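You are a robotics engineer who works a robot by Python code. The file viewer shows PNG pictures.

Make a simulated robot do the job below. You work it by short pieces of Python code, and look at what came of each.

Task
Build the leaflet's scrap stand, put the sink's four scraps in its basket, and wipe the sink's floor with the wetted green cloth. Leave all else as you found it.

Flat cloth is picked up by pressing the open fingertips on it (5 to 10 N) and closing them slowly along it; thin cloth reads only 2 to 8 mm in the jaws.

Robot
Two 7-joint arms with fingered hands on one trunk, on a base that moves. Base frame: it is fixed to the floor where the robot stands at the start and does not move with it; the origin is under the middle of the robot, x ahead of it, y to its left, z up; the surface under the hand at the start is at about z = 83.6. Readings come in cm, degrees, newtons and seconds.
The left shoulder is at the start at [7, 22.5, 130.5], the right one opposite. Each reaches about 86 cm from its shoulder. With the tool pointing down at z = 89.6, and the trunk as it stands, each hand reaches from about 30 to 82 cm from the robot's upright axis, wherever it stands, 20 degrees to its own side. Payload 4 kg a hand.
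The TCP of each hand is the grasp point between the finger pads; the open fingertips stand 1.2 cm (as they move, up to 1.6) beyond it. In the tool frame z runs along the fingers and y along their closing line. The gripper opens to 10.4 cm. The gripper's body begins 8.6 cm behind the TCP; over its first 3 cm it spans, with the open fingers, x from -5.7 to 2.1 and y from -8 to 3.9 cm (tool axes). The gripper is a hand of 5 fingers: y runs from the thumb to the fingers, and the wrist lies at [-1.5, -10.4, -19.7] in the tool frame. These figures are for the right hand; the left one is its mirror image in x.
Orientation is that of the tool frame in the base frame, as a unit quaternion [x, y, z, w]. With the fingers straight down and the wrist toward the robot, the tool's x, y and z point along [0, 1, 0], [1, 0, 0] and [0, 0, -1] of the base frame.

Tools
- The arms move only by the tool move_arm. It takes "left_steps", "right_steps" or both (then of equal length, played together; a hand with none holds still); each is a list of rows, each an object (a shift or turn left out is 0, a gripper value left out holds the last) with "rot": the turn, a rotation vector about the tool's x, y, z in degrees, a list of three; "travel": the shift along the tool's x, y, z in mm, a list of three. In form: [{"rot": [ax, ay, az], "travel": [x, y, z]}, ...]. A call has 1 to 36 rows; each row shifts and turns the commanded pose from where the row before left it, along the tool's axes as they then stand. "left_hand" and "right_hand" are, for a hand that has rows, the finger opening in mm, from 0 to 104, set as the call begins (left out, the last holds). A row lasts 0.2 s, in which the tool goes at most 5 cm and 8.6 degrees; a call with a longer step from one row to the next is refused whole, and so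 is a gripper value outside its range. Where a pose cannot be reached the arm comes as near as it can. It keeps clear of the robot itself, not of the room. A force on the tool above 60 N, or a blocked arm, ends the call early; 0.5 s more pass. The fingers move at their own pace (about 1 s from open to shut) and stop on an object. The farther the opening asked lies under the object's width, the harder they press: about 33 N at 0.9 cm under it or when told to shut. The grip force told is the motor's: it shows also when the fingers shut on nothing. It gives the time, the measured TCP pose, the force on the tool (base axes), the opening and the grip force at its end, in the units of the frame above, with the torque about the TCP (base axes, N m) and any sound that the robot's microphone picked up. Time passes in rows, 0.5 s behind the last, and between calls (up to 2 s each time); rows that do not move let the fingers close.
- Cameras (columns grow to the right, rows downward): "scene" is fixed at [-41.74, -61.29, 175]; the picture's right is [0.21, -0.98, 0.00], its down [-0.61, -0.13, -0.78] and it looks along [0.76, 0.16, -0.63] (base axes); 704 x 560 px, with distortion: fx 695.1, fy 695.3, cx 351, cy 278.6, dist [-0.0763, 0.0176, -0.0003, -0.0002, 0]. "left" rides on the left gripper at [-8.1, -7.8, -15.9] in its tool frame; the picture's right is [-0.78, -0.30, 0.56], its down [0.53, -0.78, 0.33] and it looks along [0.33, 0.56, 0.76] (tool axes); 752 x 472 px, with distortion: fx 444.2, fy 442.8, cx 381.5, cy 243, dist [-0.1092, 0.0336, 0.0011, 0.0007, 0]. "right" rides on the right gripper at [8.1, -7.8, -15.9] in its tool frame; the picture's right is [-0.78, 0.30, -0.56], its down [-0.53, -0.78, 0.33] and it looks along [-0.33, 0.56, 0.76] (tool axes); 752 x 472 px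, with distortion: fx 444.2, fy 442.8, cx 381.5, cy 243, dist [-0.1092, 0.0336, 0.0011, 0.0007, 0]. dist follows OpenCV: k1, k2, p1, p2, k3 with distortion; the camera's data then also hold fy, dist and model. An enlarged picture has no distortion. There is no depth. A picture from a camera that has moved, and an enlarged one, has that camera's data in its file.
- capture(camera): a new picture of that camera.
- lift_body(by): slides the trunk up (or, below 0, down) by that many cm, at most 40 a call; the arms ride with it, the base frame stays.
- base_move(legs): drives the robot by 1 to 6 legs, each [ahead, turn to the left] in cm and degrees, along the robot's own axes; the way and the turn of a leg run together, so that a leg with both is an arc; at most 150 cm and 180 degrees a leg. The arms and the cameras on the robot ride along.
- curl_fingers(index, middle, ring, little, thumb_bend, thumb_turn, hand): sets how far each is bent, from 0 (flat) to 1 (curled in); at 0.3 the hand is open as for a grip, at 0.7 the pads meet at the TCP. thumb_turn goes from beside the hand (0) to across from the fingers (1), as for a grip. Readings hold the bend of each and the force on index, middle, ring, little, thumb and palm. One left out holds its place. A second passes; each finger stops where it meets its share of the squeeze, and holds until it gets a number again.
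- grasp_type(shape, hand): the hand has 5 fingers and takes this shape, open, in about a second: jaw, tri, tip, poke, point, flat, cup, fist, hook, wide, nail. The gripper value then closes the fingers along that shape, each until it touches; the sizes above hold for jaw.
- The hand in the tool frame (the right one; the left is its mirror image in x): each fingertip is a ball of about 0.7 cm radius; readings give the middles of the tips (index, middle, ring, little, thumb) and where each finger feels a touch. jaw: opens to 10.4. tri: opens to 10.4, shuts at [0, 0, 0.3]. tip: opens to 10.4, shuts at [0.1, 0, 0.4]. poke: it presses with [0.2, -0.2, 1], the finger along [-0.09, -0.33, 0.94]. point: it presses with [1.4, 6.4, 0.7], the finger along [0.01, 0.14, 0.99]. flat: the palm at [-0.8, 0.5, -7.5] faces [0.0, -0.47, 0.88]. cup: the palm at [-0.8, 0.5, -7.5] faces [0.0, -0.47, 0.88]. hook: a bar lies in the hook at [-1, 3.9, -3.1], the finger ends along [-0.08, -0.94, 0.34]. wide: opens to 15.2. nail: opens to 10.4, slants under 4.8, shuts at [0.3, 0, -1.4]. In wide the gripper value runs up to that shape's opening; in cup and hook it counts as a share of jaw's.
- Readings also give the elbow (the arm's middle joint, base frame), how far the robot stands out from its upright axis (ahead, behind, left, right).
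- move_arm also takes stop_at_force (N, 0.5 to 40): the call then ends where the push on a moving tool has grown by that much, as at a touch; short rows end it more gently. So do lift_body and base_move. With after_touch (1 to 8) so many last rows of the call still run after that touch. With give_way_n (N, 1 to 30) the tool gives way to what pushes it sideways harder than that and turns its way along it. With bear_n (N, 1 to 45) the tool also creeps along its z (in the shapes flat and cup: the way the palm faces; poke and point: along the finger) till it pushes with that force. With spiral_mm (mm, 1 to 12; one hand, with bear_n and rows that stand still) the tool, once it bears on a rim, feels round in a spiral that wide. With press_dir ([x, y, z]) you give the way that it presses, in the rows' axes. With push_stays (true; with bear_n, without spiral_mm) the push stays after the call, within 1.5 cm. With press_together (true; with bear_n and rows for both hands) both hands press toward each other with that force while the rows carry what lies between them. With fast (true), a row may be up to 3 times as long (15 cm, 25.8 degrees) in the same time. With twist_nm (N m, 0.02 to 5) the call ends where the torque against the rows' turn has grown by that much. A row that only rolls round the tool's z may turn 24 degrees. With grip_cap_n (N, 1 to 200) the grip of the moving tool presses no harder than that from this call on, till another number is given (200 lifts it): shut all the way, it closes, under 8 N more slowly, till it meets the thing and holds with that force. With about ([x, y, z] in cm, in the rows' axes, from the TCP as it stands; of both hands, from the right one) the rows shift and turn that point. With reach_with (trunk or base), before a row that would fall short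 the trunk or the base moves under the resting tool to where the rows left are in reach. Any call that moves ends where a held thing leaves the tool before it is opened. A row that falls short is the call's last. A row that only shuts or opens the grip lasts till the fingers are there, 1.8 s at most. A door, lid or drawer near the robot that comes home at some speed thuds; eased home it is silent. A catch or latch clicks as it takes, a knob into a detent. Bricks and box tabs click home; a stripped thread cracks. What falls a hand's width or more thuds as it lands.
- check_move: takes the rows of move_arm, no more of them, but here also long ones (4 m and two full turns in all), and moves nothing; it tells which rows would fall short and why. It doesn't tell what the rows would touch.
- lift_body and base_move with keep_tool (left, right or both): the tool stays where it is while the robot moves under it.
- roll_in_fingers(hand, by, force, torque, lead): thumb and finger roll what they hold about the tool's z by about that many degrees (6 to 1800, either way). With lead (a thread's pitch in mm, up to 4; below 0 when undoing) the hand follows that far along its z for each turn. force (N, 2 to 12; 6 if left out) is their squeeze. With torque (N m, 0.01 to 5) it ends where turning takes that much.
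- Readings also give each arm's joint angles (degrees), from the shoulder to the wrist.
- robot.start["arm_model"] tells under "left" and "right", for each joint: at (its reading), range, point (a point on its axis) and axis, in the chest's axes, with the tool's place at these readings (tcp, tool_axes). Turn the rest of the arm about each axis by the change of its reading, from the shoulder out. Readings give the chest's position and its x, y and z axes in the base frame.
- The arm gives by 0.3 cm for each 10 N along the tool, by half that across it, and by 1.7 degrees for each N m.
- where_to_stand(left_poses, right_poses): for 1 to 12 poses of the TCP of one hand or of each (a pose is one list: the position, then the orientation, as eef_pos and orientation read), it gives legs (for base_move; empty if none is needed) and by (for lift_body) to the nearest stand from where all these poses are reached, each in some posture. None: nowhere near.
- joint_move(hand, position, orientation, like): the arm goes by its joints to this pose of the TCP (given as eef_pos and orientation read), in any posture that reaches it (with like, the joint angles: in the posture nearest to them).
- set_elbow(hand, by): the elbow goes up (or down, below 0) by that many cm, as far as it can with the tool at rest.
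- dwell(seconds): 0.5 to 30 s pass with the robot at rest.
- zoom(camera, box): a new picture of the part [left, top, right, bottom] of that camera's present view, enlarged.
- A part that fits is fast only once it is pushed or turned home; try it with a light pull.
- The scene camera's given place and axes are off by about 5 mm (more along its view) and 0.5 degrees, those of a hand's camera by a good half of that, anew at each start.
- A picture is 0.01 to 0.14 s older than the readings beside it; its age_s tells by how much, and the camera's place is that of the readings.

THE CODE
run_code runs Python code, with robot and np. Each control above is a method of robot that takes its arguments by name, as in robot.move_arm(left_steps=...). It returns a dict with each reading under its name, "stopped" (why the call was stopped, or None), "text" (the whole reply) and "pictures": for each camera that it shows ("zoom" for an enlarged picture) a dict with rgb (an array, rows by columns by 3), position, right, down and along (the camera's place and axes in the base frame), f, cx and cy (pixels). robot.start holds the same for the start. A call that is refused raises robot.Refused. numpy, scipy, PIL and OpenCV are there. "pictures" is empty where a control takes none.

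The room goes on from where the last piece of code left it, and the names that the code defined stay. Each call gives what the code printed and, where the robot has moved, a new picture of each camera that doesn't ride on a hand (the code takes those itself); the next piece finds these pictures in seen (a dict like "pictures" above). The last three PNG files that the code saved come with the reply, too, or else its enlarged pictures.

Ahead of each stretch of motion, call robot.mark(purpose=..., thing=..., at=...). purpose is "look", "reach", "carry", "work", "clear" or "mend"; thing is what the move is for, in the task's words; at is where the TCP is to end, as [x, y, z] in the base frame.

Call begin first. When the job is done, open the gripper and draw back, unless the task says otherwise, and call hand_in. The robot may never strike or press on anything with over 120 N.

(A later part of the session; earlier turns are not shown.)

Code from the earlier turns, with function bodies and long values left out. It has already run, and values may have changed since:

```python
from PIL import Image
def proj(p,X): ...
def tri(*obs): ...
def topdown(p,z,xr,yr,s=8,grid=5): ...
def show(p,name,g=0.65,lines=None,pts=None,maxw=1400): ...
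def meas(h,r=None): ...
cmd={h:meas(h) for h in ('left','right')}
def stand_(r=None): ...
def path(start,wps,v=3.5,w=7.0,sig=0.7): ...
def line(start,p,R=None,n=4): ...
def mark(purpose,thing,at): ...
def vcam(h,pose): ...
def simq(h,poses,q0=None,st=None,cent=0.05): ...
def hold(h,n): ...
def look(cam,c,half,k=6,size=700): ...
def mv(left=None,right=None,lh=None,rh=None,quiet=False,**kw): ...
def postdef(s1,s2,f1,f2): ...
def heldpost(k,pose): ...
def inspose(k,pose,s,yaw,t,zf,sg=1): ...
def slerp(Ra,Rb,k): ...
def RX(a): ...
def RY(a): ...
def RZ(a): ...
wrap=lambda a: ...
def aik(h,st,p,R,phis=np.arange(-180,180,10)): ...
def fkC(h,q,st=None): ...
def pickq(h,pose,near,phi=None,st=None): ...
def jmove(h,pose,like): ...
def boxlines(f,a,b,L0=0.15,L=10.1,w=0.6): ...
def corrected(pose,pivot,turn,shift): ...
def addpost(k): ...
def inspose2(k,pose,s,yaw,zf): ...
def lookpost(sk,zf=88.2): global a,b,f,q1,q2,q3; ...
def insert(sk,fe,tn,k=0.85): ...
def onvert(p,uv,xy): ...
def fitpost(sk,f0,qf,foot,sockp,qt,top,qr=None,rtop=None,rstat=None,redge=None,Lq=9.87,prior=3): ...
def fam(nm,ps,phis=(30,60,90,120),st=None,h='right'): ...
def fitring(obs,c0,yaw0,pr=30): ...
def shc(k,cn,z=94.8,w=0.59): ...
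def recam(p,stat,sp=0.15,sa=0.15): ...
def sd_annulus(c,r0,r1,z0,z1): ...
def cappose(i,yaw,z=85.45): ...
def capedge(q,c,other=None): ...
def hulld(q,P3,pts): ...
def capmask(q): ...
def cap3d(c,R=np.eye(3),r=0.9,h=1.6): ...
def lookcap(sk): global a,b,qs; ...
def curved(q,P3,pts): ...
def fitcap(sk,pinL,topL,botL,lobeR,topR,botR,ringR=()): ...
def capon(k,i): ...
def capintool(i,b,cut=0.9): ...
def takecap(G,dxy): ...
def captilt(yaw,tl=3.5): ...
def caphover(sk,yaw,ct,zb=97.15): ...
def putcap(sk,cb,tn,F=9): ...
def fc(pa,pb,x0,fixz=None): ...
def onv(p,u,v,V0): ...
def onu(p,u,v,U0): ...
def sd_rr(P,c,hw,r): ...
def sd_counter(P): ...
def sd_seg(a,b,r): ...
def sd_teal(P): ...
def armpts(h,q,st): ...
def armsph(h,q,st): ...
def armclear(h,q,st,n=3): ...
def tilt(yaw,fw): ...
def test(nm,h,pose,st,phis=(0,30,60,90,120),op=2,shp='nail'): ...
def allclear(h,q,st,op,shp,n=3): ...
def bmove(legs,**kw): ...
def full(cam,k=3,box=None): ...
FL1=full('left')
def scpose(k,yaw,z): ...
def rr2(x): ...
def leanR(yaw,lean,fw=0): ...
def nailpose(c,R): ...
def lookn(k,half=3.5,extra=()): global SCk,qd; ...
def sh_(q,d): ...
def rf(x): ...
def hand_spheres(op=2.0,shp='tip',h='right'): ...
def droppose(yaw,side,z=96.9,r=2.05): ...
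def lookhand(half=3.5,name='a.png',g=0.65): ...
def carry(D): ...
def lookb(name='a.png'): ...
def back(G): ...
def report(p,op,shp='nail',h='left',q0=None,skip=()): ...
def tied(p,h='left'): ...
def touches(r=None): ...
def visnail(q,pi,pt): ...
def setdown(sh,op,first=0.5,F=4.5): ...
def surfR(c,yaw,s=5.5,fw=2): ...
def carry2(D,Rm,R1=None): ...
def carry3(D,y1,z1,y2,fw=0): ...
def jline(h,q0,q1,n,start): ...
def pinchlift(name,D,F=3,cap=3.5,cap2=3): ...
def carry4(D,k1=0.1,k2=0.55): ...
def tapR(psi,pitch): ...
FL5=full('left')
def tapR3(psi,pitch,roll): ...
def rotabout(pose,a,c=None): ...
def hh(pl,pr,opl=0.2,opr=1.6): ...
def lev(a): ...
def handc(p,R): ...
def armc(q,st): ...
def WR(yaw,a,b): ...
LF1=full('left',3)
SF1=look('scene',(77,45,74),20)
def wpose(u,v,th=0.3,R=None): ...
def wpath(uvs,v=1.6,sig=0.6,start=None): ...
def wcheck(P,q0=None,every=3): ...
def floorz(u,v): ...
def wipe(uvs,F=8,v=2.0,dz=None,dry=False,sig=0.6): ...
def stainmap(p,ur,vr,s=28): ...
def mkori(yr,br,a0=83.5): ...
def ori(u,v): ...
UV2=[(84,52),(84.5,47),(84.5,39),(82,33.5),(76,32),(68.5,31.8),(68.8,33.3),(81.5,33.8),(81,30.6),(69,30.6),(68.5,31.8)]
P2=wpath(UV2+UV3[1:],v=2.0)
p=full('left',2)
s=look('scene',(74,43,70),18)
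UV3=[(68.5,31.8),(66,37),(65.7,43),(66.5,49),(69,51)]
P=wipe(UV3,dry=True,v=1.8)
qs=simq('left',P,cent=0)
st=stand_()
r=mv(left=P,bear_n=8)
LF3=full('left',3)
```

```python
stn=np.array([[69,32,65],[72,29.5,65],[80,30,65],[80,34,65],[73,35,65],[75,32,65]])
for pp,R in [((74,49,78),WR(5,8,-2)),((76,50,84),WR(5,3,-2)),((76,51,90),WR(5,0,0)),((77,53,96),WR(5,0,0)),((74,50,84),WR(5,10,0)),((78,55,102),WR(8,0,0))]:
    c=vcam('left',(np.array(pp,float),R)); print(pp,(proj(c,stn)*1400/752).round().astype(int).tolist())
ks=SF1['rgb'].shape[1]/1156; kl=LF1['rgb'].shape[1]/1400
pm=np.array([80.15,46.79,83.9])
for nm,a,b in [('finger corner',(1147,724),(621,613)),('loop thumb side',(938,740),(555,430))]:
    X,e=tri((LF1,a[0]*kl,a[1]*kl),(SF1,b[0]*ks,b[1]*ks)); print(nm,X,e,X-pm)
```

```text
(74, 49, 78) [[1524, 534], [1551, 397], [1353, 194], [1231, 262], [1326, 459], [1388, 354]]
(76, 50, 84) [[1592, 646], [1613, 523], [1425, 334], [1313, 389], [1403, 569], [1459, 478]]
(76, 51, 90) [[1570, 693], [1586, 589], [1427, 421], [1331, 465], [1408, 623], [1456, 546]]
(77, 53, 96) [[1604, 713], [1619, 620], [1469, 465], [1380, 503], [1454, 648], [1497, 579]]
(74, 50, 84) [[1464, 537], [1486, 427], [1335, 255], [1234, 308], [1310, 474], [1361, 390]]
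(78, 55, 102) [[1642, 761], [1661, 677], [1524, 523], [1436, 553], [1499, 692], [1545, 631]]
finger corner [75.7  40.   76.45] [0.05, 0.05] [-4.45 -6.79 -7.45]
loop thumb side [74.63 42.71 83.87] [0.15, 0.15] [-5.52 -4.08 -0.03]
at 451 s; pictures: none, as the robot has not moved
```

```python
for pp,R in [((72,48,80),WR(4,15,-2)),((73,48,84),WR(2,14,-2)),((73,49,88),WR(2,14,-3)),((74,49,86),WR(0,12,-4)),((72,50,86),WR(0,15,-4))]:
    c=vcam('left',(np.array(pp,float),R)); print(pp,(proj(c,stn)*1400/752).round().astype(int).tolist())
UPP=(np.array([73,49,86.]),WR(0,14,-4))
PU=path(cmd['left'],[(cmd['left'][0]+np.array([0.8,-0.3,4]),cmd['left'][1],0.5),UPP],v=3.0,w=5)
print(report(PU,0.1,'jaw')); qs=wcheck(PU)
```

```text
(72, 48, 80) [[1381, 441], [1403, 321], [1243, 141], [1138, 206], [1221, 382], [1273, 287]]
(73, 48, 84) [[1368, 472], [1384, 366], [1237, 207], [1145, 265], [1224, 422], [1267, 337]]
(73, 49, 88) [[1383, 462], [1398, 365], [1262, 219], [1176, 273], [1251, 417], [1290, 339]]
(74, 49, 86) [[1425, 475], [1436, 370], [1280, 221], [1191, 281], [1278, 431], [1317, 346]]
(72, 50, 86) [[1394, 392], [1404, 290], [1254, 148], [1167, 209], [1252, 354], [1289, 270]]
11 every row is in reach
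left 
[('counter', (0.93, 'f0tip', 0)), ('teal', (6.94, 'palm', 8)), ('spout', (13.32, 'wrist', 10)), ('tapbody', (17.53, 'palm', 10))]
(4.2, 'counter', 'fore', 0) err 0.01 margin 45.0 [ 26.  89. -58.  99.  60. -43.  48.   0.] elbow [ 44.95  62.39 124.2 ]
(True, 4.2)
0 [68.9 50.7 66.6] 3.8 wrist (4.2, 'counter', 'fore') little 2.1 [ 16.  67. -64.  74.  40. -33.  64.   0.]
3 [69.7 50.4 70.5] 5.8 palm (7.3, 'counter', 'fore') little 5.9 [ 18.  72. -64.  81.  43. -36.  63.   0.]
6 [71.4 49.7 78.6] 6.7 f3 (9.3, 'wallL', 'upper') little 6.8 [ 22.  82. -62.  92.  50. -40.  57.   0.]
9 [72.9 49.  85.6] 7.1 palm (8.3, 'wallL', 'upper') little 8.0 [ 26.  88. -59.  99.  59. -43.  49.   0.]
10 [73. 49. 86.] 7.2 palm (8.3, 'wallL', 'upper') little 8.1 [ 26.  89. -58.  99.  60. -43.  48.   0.]
min hand 3.8 arm 4.2 little 2.1 max turn 1.4
at 451 s; pictures: scene
```

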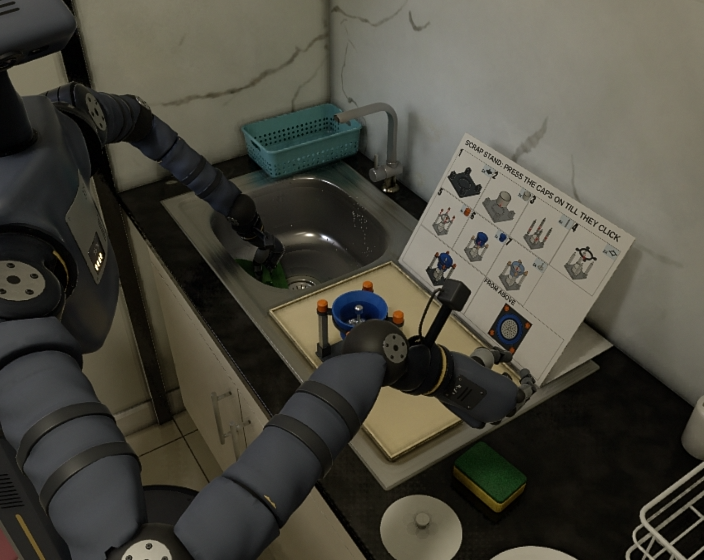

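```python
UPP=(np.array([72.5,48,86.]),WR(1,15,-3))
PU=path(cmd['left'],[(cmd['left'][0]+np.array([0.8,-0.3,4]),cmd['left'][1],0.5),UPP],v=3.0,w=5)
mark('carry','green cloth',UPP[0]); r=mv(left=PU)
LF4=full('left',3); show(LF4,'l.png')
Image.fromarray(np.hstack([stainmap(FL1,(65,85),(25,39)),stainmap(LF4,(65,85),(25,39))])).save('td.png')
SF4=look('scene',(76,46,74),20); show(SF4,'s.png')
```

```text
t=453.4  chest z 125.9
  > left joints allow a turn about the tool's z of: [140.0, -160.0]
  left p [72.31 48.11 85.25] d_cmd [-0.19  0.11 -0.75] rot [ 0.05 -0.25 -0.44] F [-0.21  0.07 -1.3 ] T [-0.01  0.02 -0.01] w 0.0 g 30.4
    ff [0.0, 0.1, 0.1, 0.0, 0.1, 0.0] q [23.8, 87.8, -56.6, 99.8, 58.5, -44.1, 51.0] elb [ 45.22  62.5  123.59]
at 455 s; pictures: scene, l.png, td.png, s.png
```

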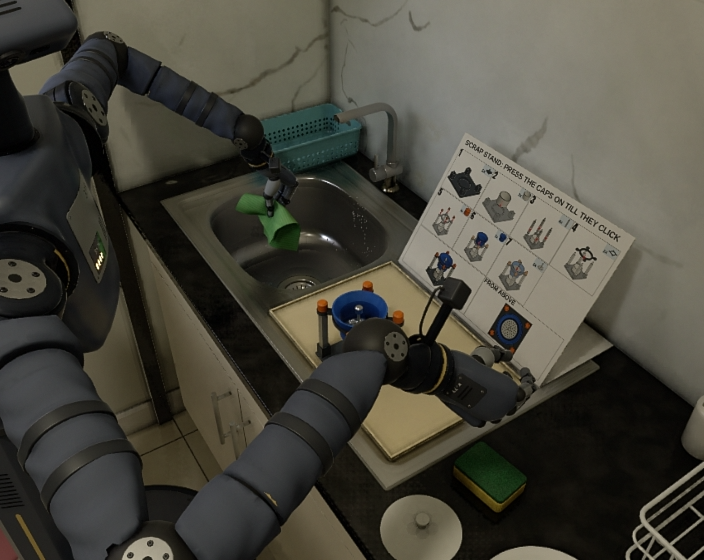

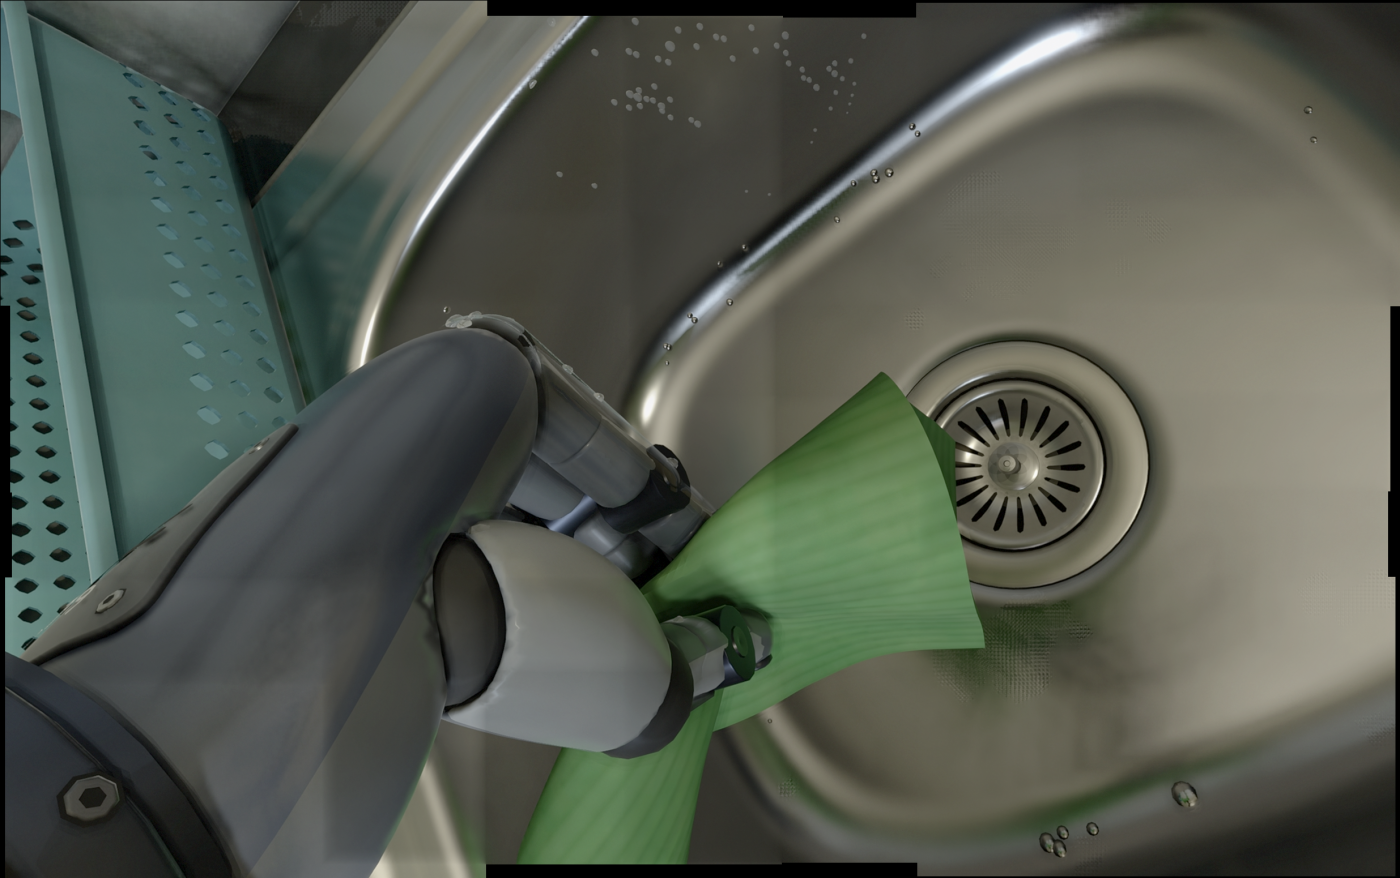

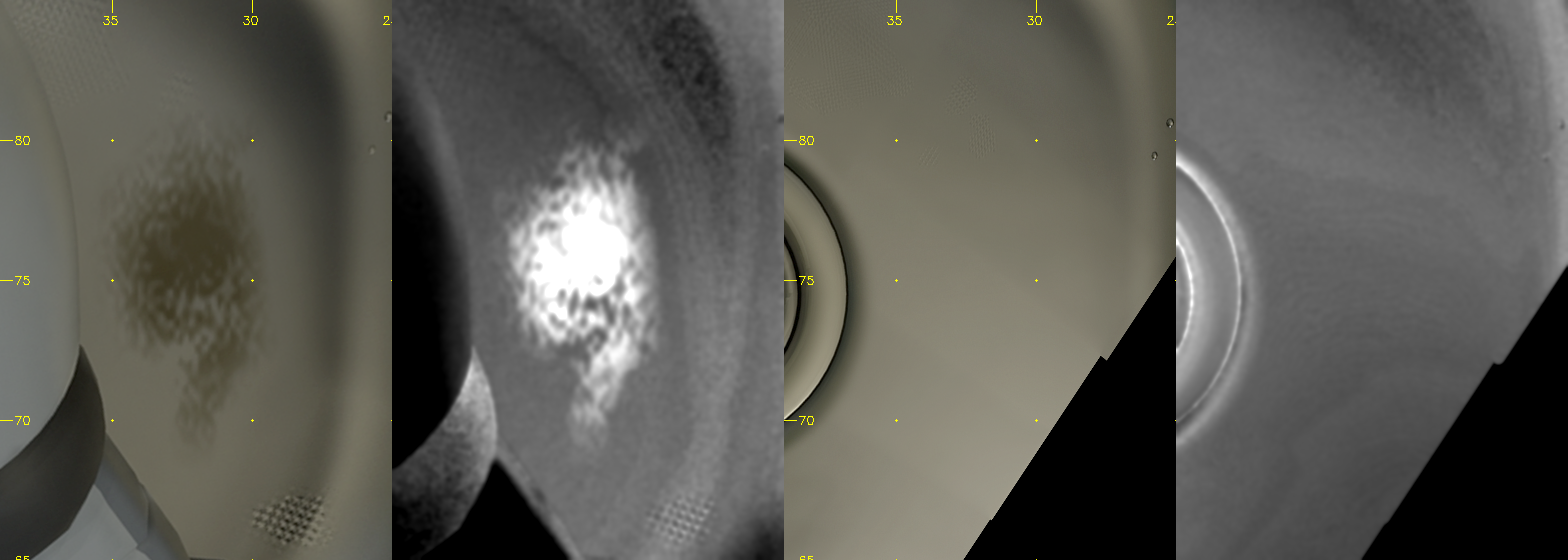

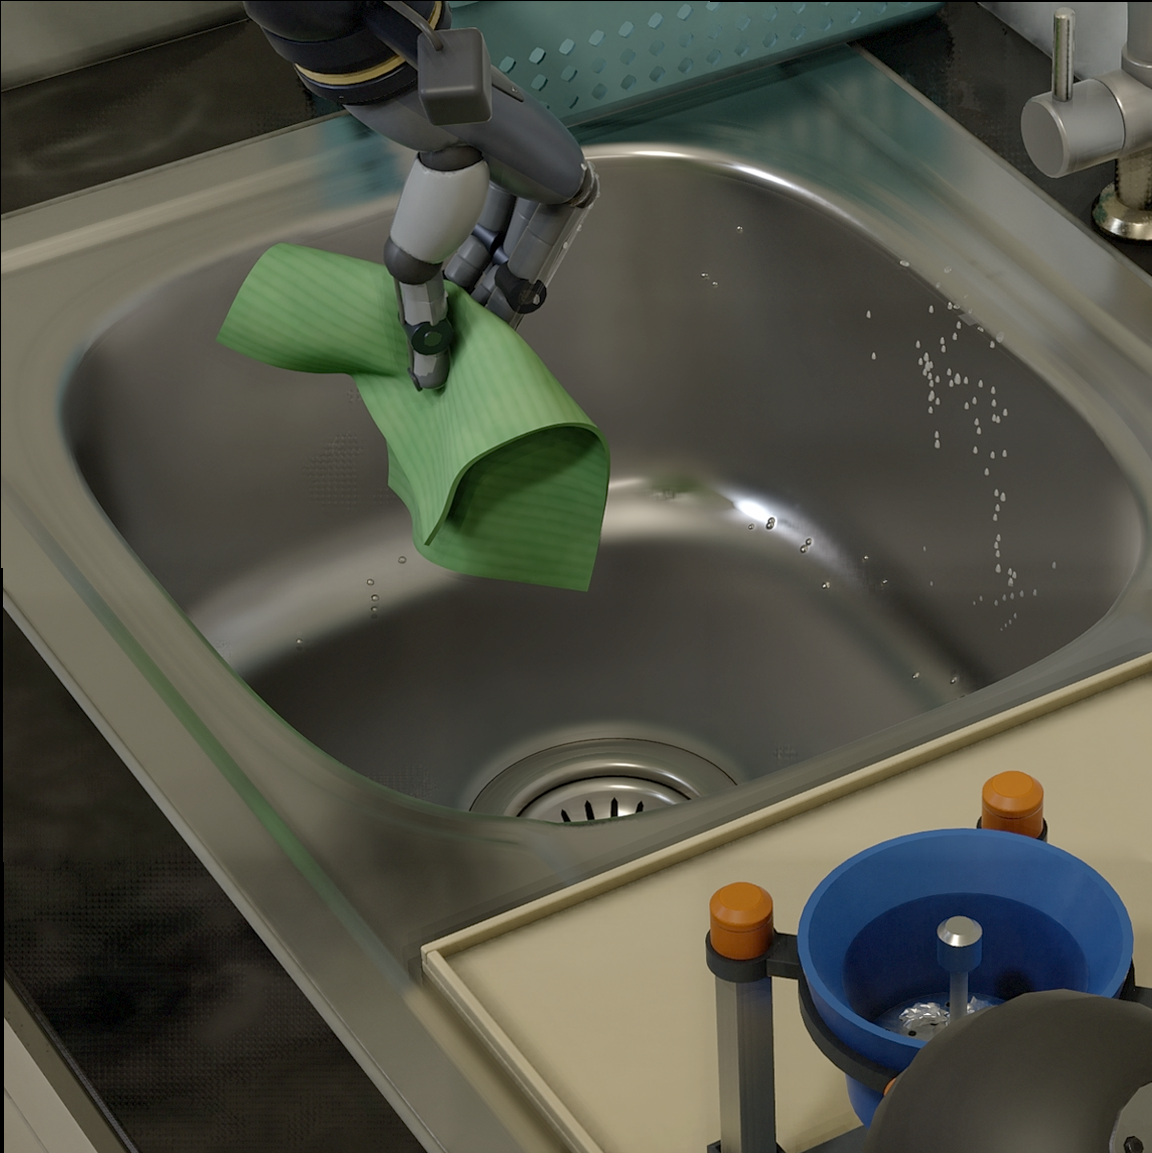

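```python
ks=SF4['rgb'].shape[1]/1152; kl=LF4['rgb'].shape[1]/1400
pm,Rm=meas('left')
for nm,a,b in [('T corner',(985,647),(428,544)),('loop',(882,373),(600,435)),('F corner',(955,445),(587,590))]:
    X,e=tri((LF4,a[0]*kl,a[1]*kl),(SF4,b[0]*ks,b[1]*ks)); print(nm,X,e,X-pm,(X-pm)@Rm)
cmd['left']=(cmd['left'][0],cmd['left'][1])
OV=(np.array([89,69,102.]),tilt(11,3))
PB=path(cmd['left'],[((75,52,98),WR(3,6,-1)),((81,61,103.5),WR(7,0,0)),((87,68,103.5),tilt(10,2),0.8),OV+(0.6,)],v=3.0,w=5)
print(report(PB,0.1,'jaw'))
PB2=path(OV,[((90.3,69,94),tilt(13,2),0.5),((90.5,67.6,87.5),tilt(13,1),0.4)],v=3.0)
print(report(PB+PB2,0.1,'jaw',skip=('teal',)))
```

```text
T corner [68.29 44.08 80.39] [0.1, 0.1] [-4.01 -4.03 -4.86] [-4.29 -2.72  5.49]
loop [75.01 42.   84.1 ] [0.05, 0.05] [ 2.7  -6.11 -1.15] [-6.18  2.8   0.09]
F corner [74.14 42.41 76.8 ] [0.05, 0.05] [ 1.83 -5.7  -8.45] [-6.18  3.81  7.38]
16 every row is in reach
left 
[('wallL', (3.21, 'palm', 15)), ('teal', (7.23, 'f3', 2)), ('spout', (8.85, 'palm', 4)), ('counter', (9.49, 'f3tip', 0))]
(5.7, 'wallL', 'fore', 15) err 0.01 margin 39.0 [ 39.  83. -38.  52.  84. -47.   2.   0.] elbow [ 47.28  61.06 122.7 ]
(True, 5.7)
30 every row is in reach
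left 
[('counter', (2.59, 'thumbtip', 29)), ('wallL', (3.16, 'palm', 21)), ('spout', (8.85, 'palm', 4)), ('wallB', (10.52, 'palm', 29))]
(5.7, 'wallL', 'fore', 15) err 0.02 margin 29.0 [ 40.  65. -40.  31.  82. -38.  -8.   0.] elbow [ 51.8   55.61 115.28]
(True, 5.7)
at 455 s; pictures: scene
```

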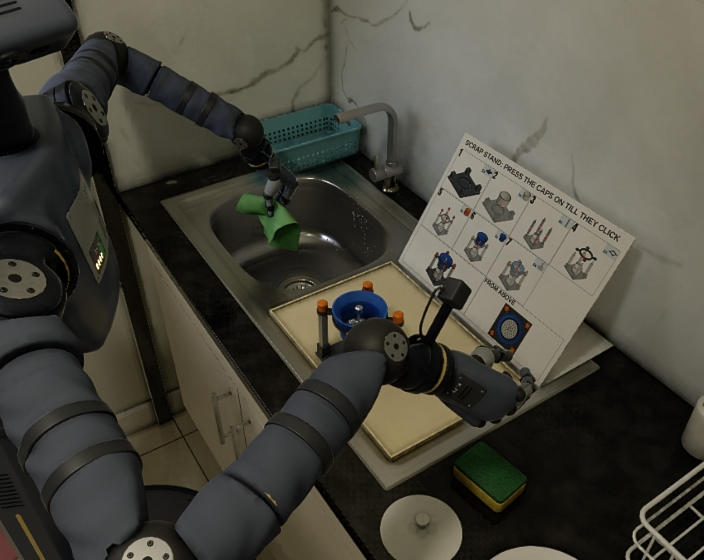

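```python
mark('carry','green cloth',OV[0]); r=mv(left=PB)
LF5=full('left',2); show(LF5,'l.png')
SF5=look('scene',(89,68,94),18); show(SF5,'s.png')
```

```text
t=458.2  chest z 125.8
  > left joints allow a turn about the tool's z of: [30.0, -90.0]
  left p [ 88.83  69.2  101.48] d_cmd [-0.17  0.2  -0.52] rot [ 0.19 -0.05  0.11] F [ 0.07 -0.07 -0.8 ] T [0.01 0.01 0.01] w 0.0 g 30.1
    ff [0.1, 0.0, 0.0, 0.0, 0.0, 0.0] q [39.7, 83.4, -41.0, 53.2, 85.0, -45.8, 2.2] elb [ 47.2   61.34 122.68]
at 459 s; pictures: scene, l.png, s.png
```

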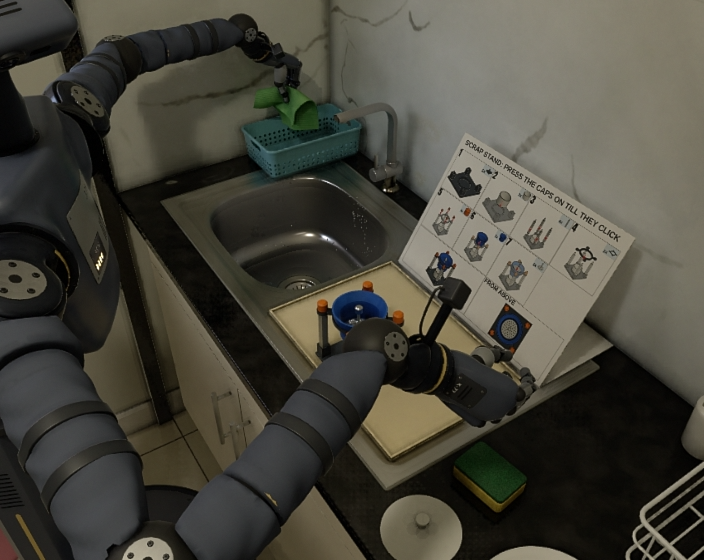

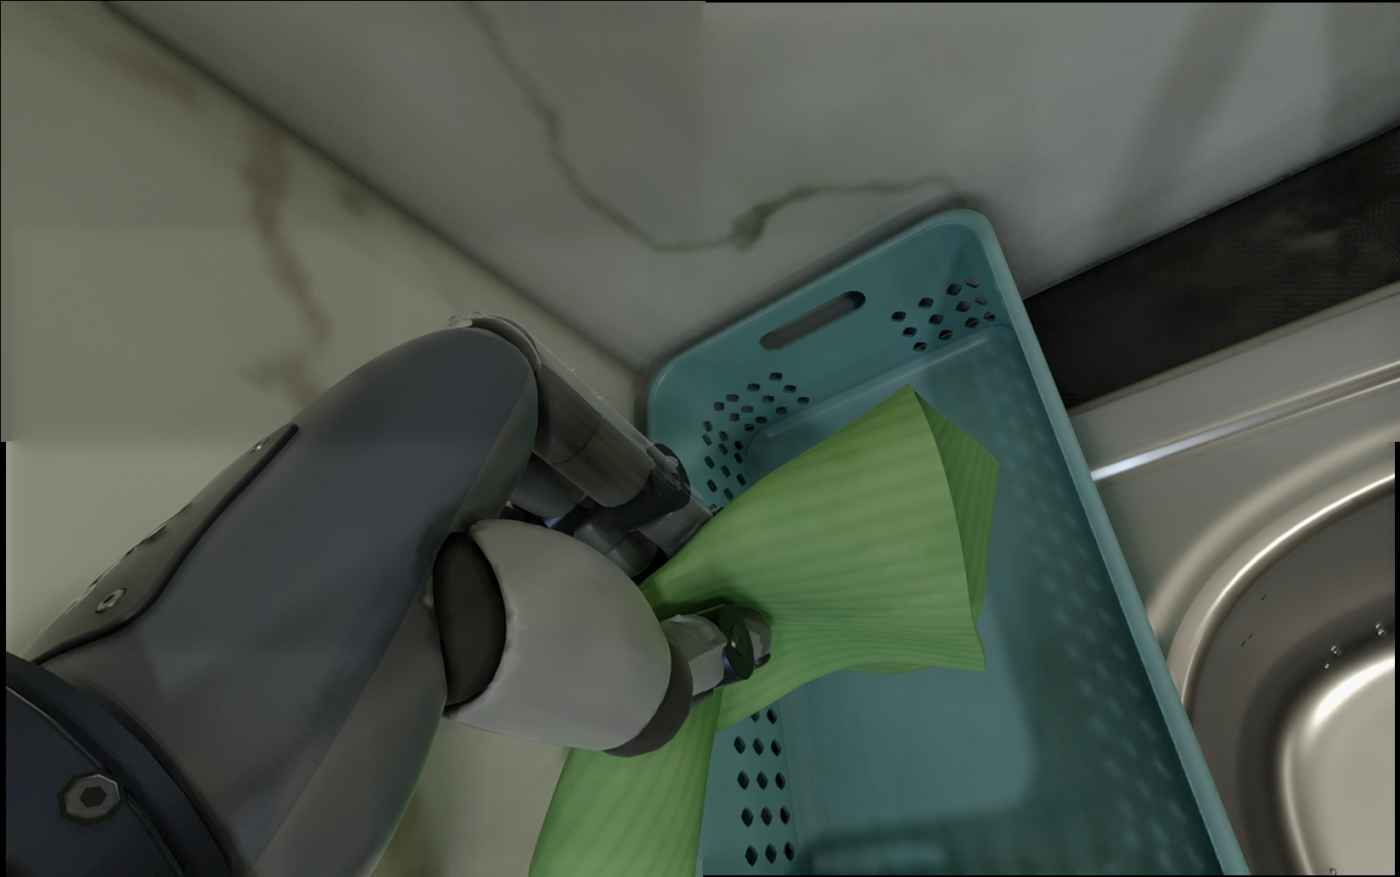

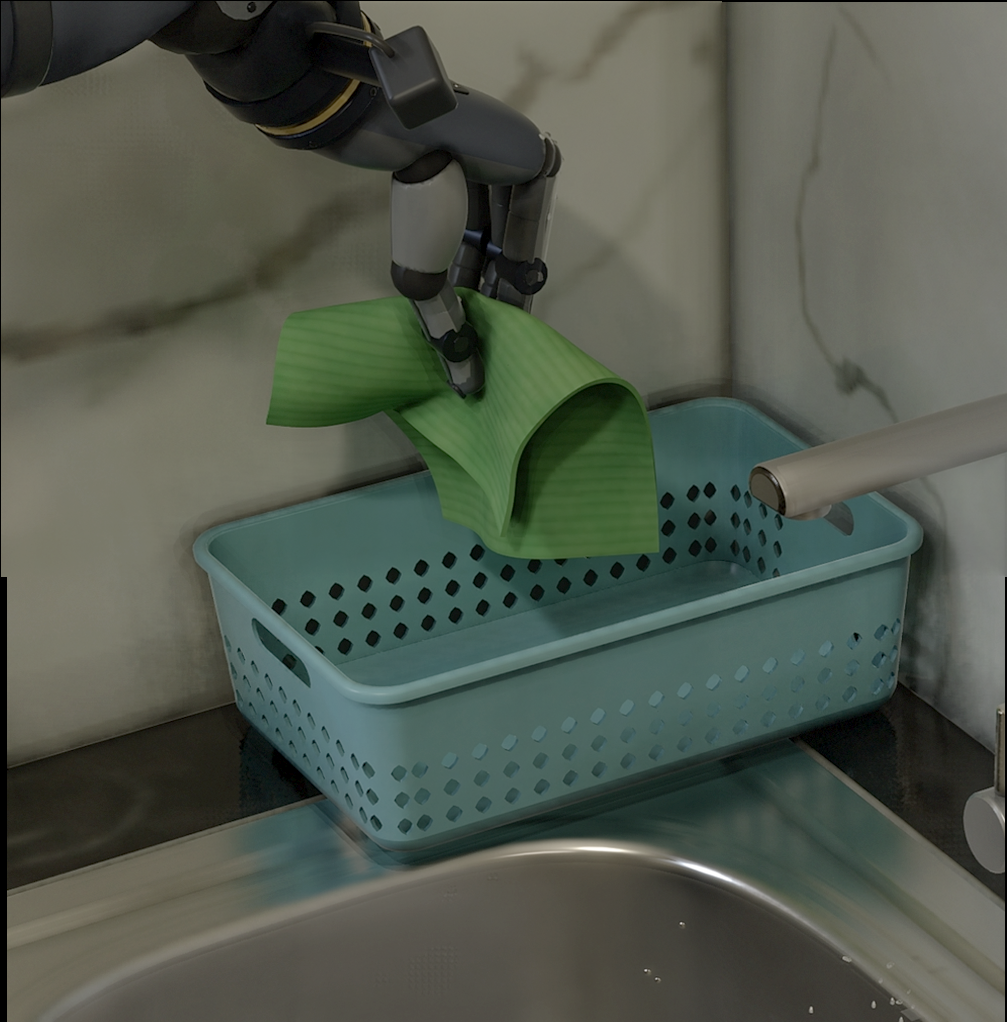

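```python
PB2=path(cmd['left'],[((92,68.8,94.5),tilt(12,2),0.7),((91.4,68.3,90.5),tilt(13,1),0.45),((90.8,67.7,87.6),tilt(13,1),0.4)],v=3.0)
ok,ac=report(PB2,0.1,'jaw'); assert ok and ac>3
mark('carry','green cloth',(90.5,67.5,85.9)); r=mv(left=PB2)
r=mv(left=line(cmd['left'],np.array([90.5,67.5,85.4]),tilt(13,1),n=6),stop_at_force=3.5)
p=full('left',2); show(p,'l.png')
s=look('scene',(90,68,88),17); show(s,'s.png')
```

```text
12 every row is in reach
left 
[('counter', (2.69, 'thumbtip', 11)), ('wallL', (3.22, 'palm', 0)), ('teal', (3.61, 'f3', 8)), ('wallB', (9.33, 'palm', 5))]
(5.7, 'wallL', 'fore', 0) err 0.02 margin 27.0 [ 42.  64. -40.  29.  82. -38.  -9.   0.] elbow [ 52.26  55.24 115.26]
t=461.3  chest z 125.8
  > left joints allow a turn about the tool's z of: [0.0, 0.0]
  left p [90.7  67.85 86.91] d_cmd [-0.1   0.15 -0.69] rot [-0.15 -0.   -0.26] F [-0.07 -0.92 -0.6 ] T [ 0.01  0.01 -0.01] w 0.0 g 30.2
    ff [0.0, 0.0, 0.0, 0.0, 0.1, 0.0] q [41.7, 62.9, -38.2, 27.4, 81.9, -37.9, -11.5] elb [ 52.38  54.85 114.71]
t=462.8 STOPPED: stopped in row 5 (left hand): the force on the tool changed by as much as was asked; the commanded pose now lies on the row's line, as far along as the tool got chest z 125.8
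  > left joints allow a turn about the tool's z of: [0.0, 0.0]
  > stopped in row 5 (left hand): the force on the tool changed by as much as was asked; the commanded pose now lies on the row's line, as far along as the tool got
  left p [90.62 67.83 86.02] d_cmd [ 0.03  0.27 -0.03] rot [ 0.11  0.05 -0.26] F [0.92 0.64 1.9 ] T [-0.05  0.02 -0.01] w 0.0 g 30.2
    ff [0.1, 0.1, 0.0, 0.0, 0.0, 0.1] q [41.2, 61.9, -37.5, 26.2, 82.2, -37.1, -12.7] elb [ 52.69  54.65 114.34]
at 463 s; pictures: scene, l.png, s.png
```

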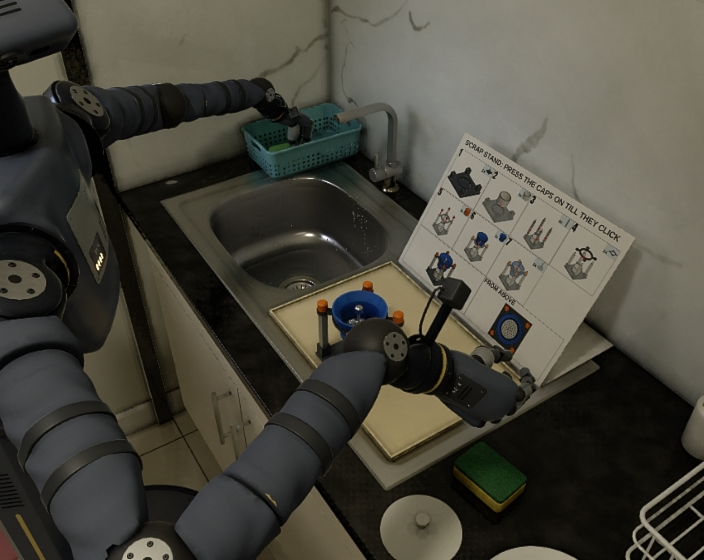

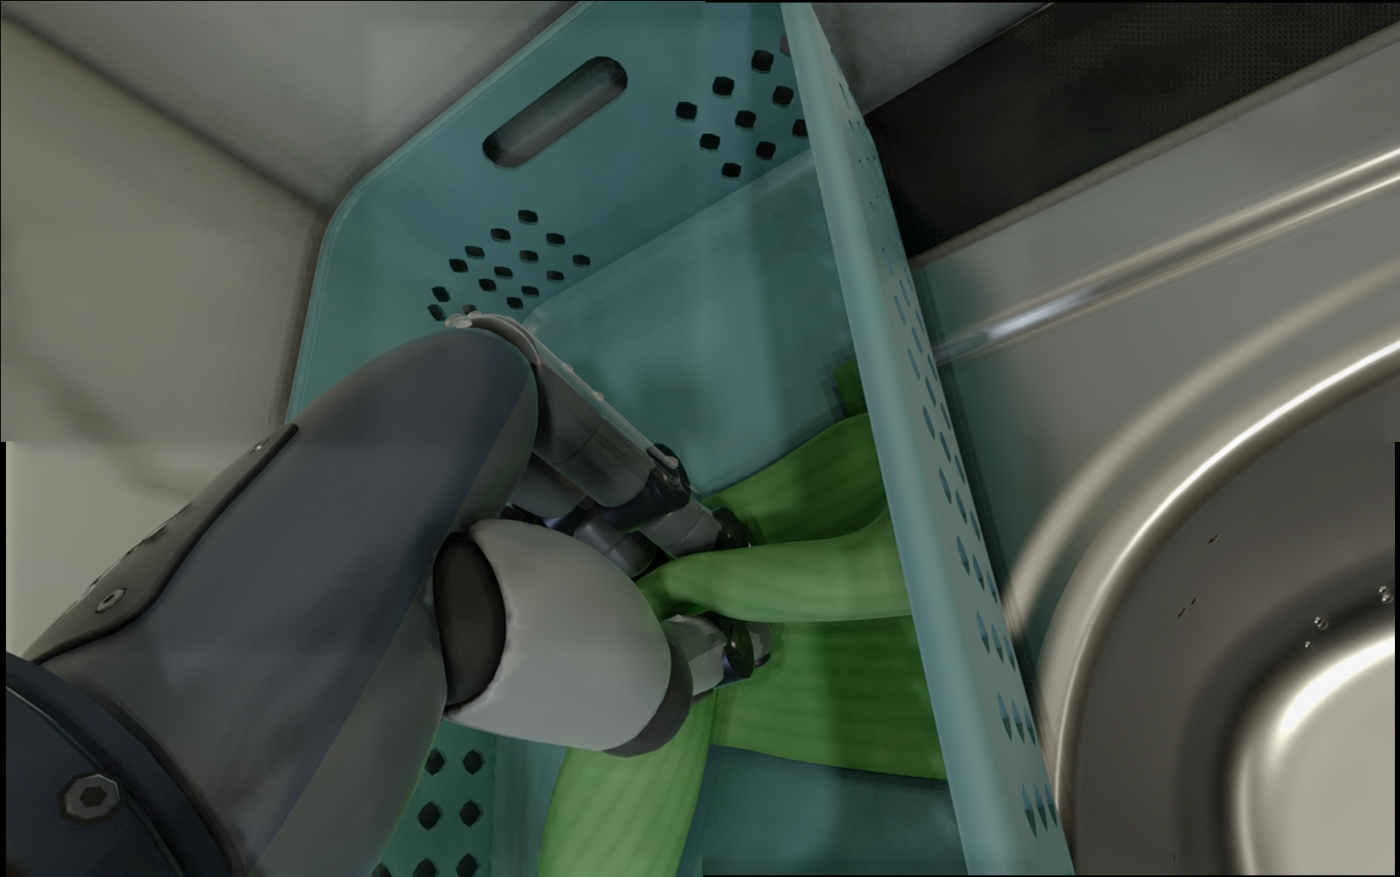

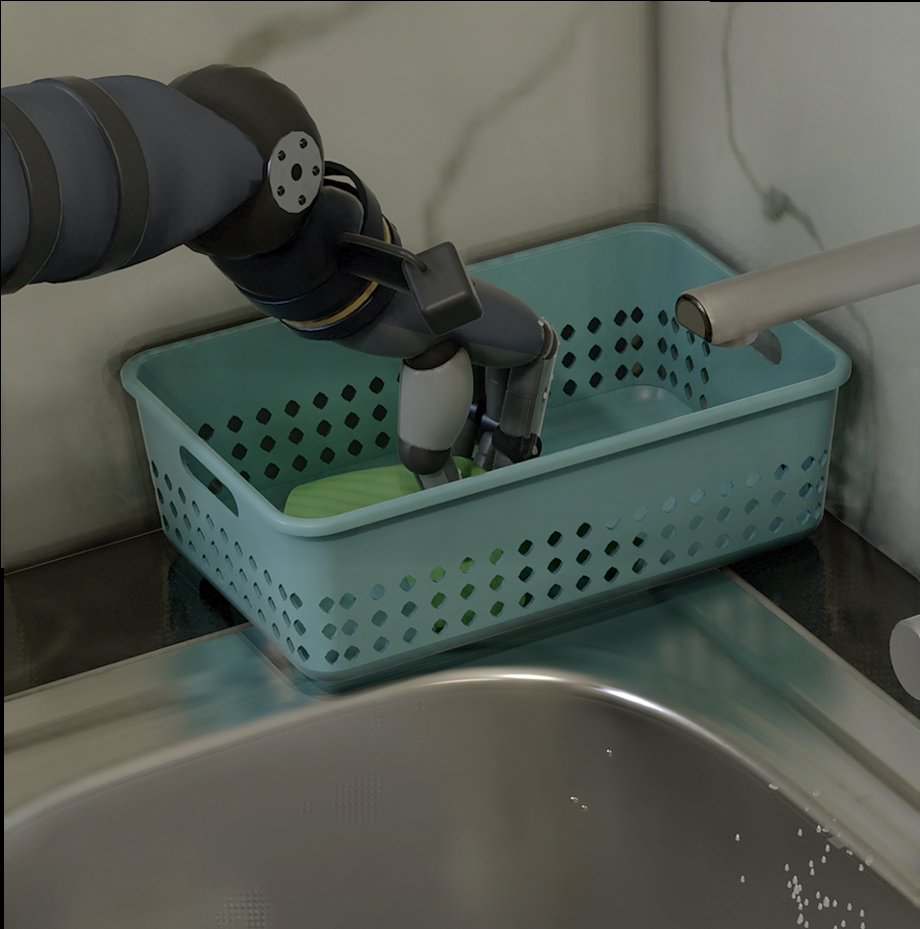

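```python
mark('clear','green cloth',cmd['left'][0])
r=mv(left=hold('left',5),lh=84,bear_n=4)
print(r['left_fingertips'],r['left_width'])
p=full('left',2); show(p,'l.png')
```

```text
t=464.9  chest z 125.9
  > left_mean force: [-0.16, -0.19, 2.28]
  > right_mean force: [-0.03, -0.04, 0.01]
  > left joints allow a turn about the tool's z of: [0.0, 0.0]
  left p [90.49 67.76 85.92] d_cmd [0. 0. 0.] rot [-0.04 -0.03 -0.1 ] F [ 0.64 -0.35  2.8 ] T [-0.02  0.08  0.01] w 8.64 g 2.5
    ff [0.0, 0.1, 0.1, 0.0, 0.1, 0.0] q [41.6, 61.4, -37.3, 25.2, 82.3, -36.9, -13.5] elb [ 52.65  53.94 114.42]
[[-0.6, 4.93, 0.36], [1.13, 4.91, 0.44], [2.79, 4.87, 0.03], [4.29, 4.89, -1.5], [0.04, -4.98, 0.25]] 8.64
at 465 s; pictures: scene, l.png
```

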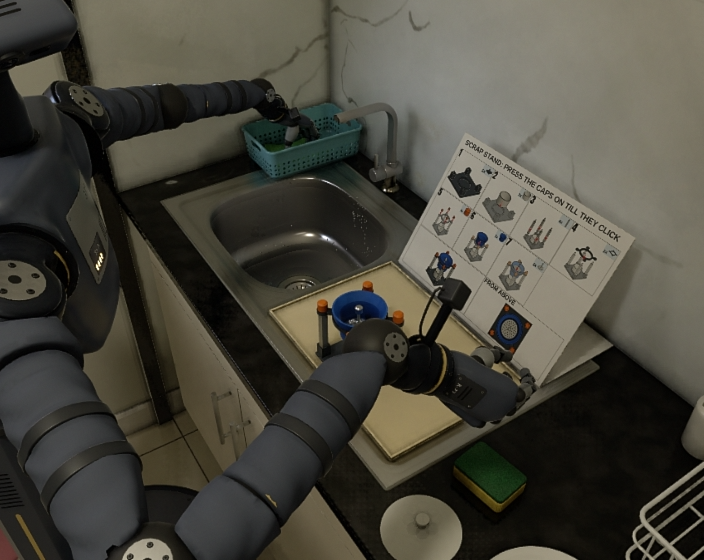

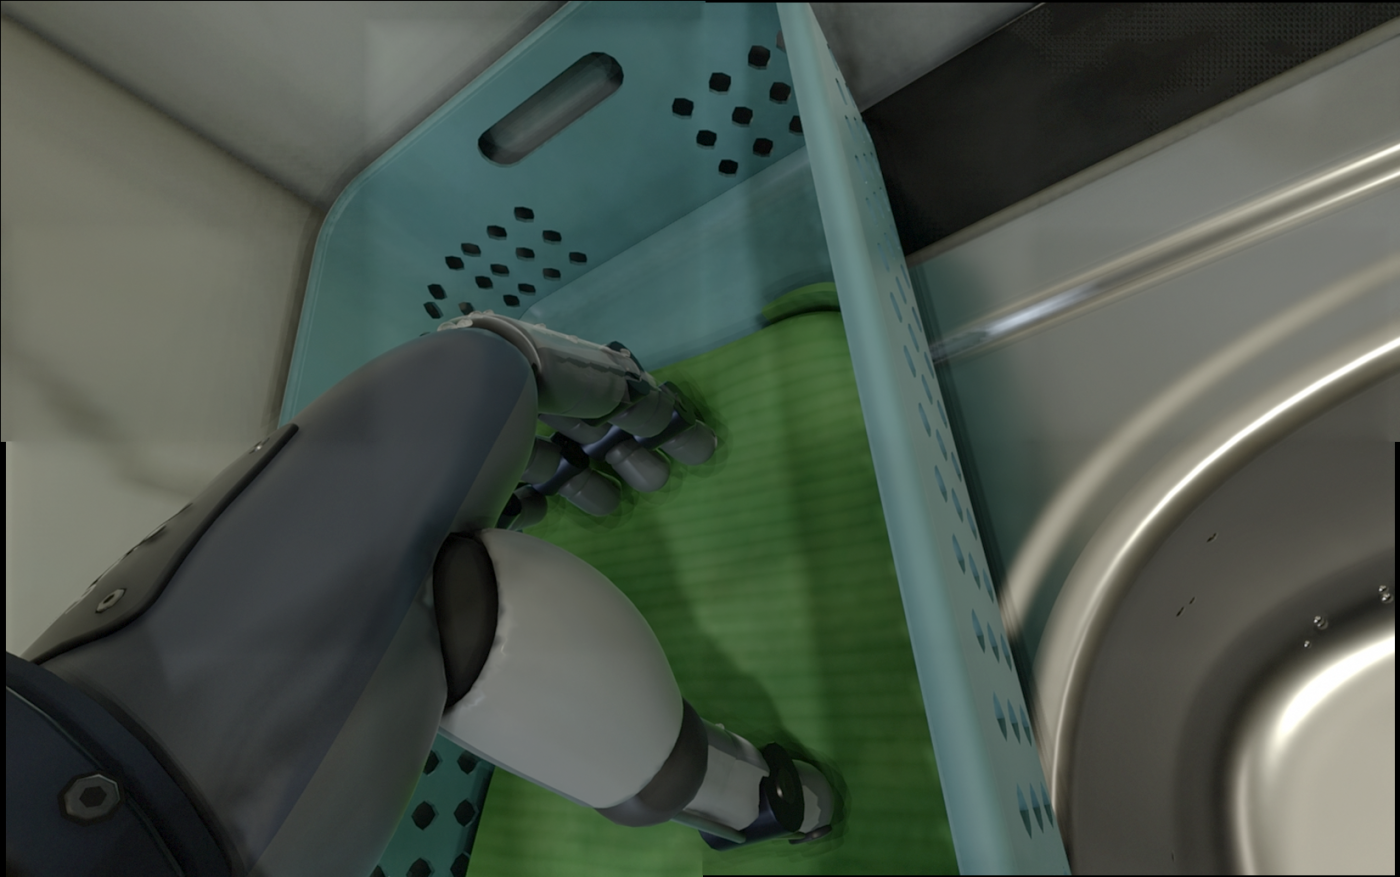

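```python
c0=cmd['left']
PU=path(c0,[(c0[0]+np.array([-0.1,0,3]),tilt(13,1),0.35),((89.5,67.5,96),tilt(11,1),0.8),((86,66,102),tilt(7,0))],v=3.2,w=5)
ok,ac=report(PU,8.6,'jaw'); assert ok and ac>3
mark('clear','green cloth',PU[-1][0]); r=mv(left=PU)
LE=full('left',2); show(LE,'l.png')
a=topdown(FL5,84.7,(76,108),(58,80),20,5); b=topdown(LE,84.7,(76,108),(58,80),20,5)
Image.fromarray(np.hstack([a,b])).save('td.png')
s=look('scene',(92,60,92),22); show(s,'s.png')
```

```text
10 every row is in reach
left 
[('counter', (1.09, 'thumbtip', 0)), ('teal', (2.9, 'f3', 0)), ('wallL', (4.15, 'f3', 1)), ('wallB', (8.72, 'f0', 0))]
(7.1, 'wallL', 'fore', 5) err 0.01 margin 23.0 [ 30.  90. -38.  64.  91. -46.   5.   0.] elbow [ 44.87  62.48 125.66]
t=466.3 STOPPED: stopped in row 4 (left hand): the held thing left the tool; the commanded pose is now the measured one chest z 125.8
  > left joints allow a turn about the tool's z of: [0.0, 0.0]
  > stopped in row 4 (left hand): the held thing left the tool; the commanded pose is now the measured one
  left p [90.62 67.69 86.92] d_cmd [0. 0. 0.] rot [0. 0. 0.] F [0.28 0.42 0.3 ] T [ 0.04 -0.02 -0.02] w 8.36 g 0.0
    ff [0.1, 0.0, 0.1, 0.0, 0.0, 0.0] q [40.1, 63.6, -37.4, 29.6, 81.0, -37.9, -9.7] elb [ 51.99  55.18 114.72]
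at 466 s; pictures: scene, l.png, td.png, s.png
```

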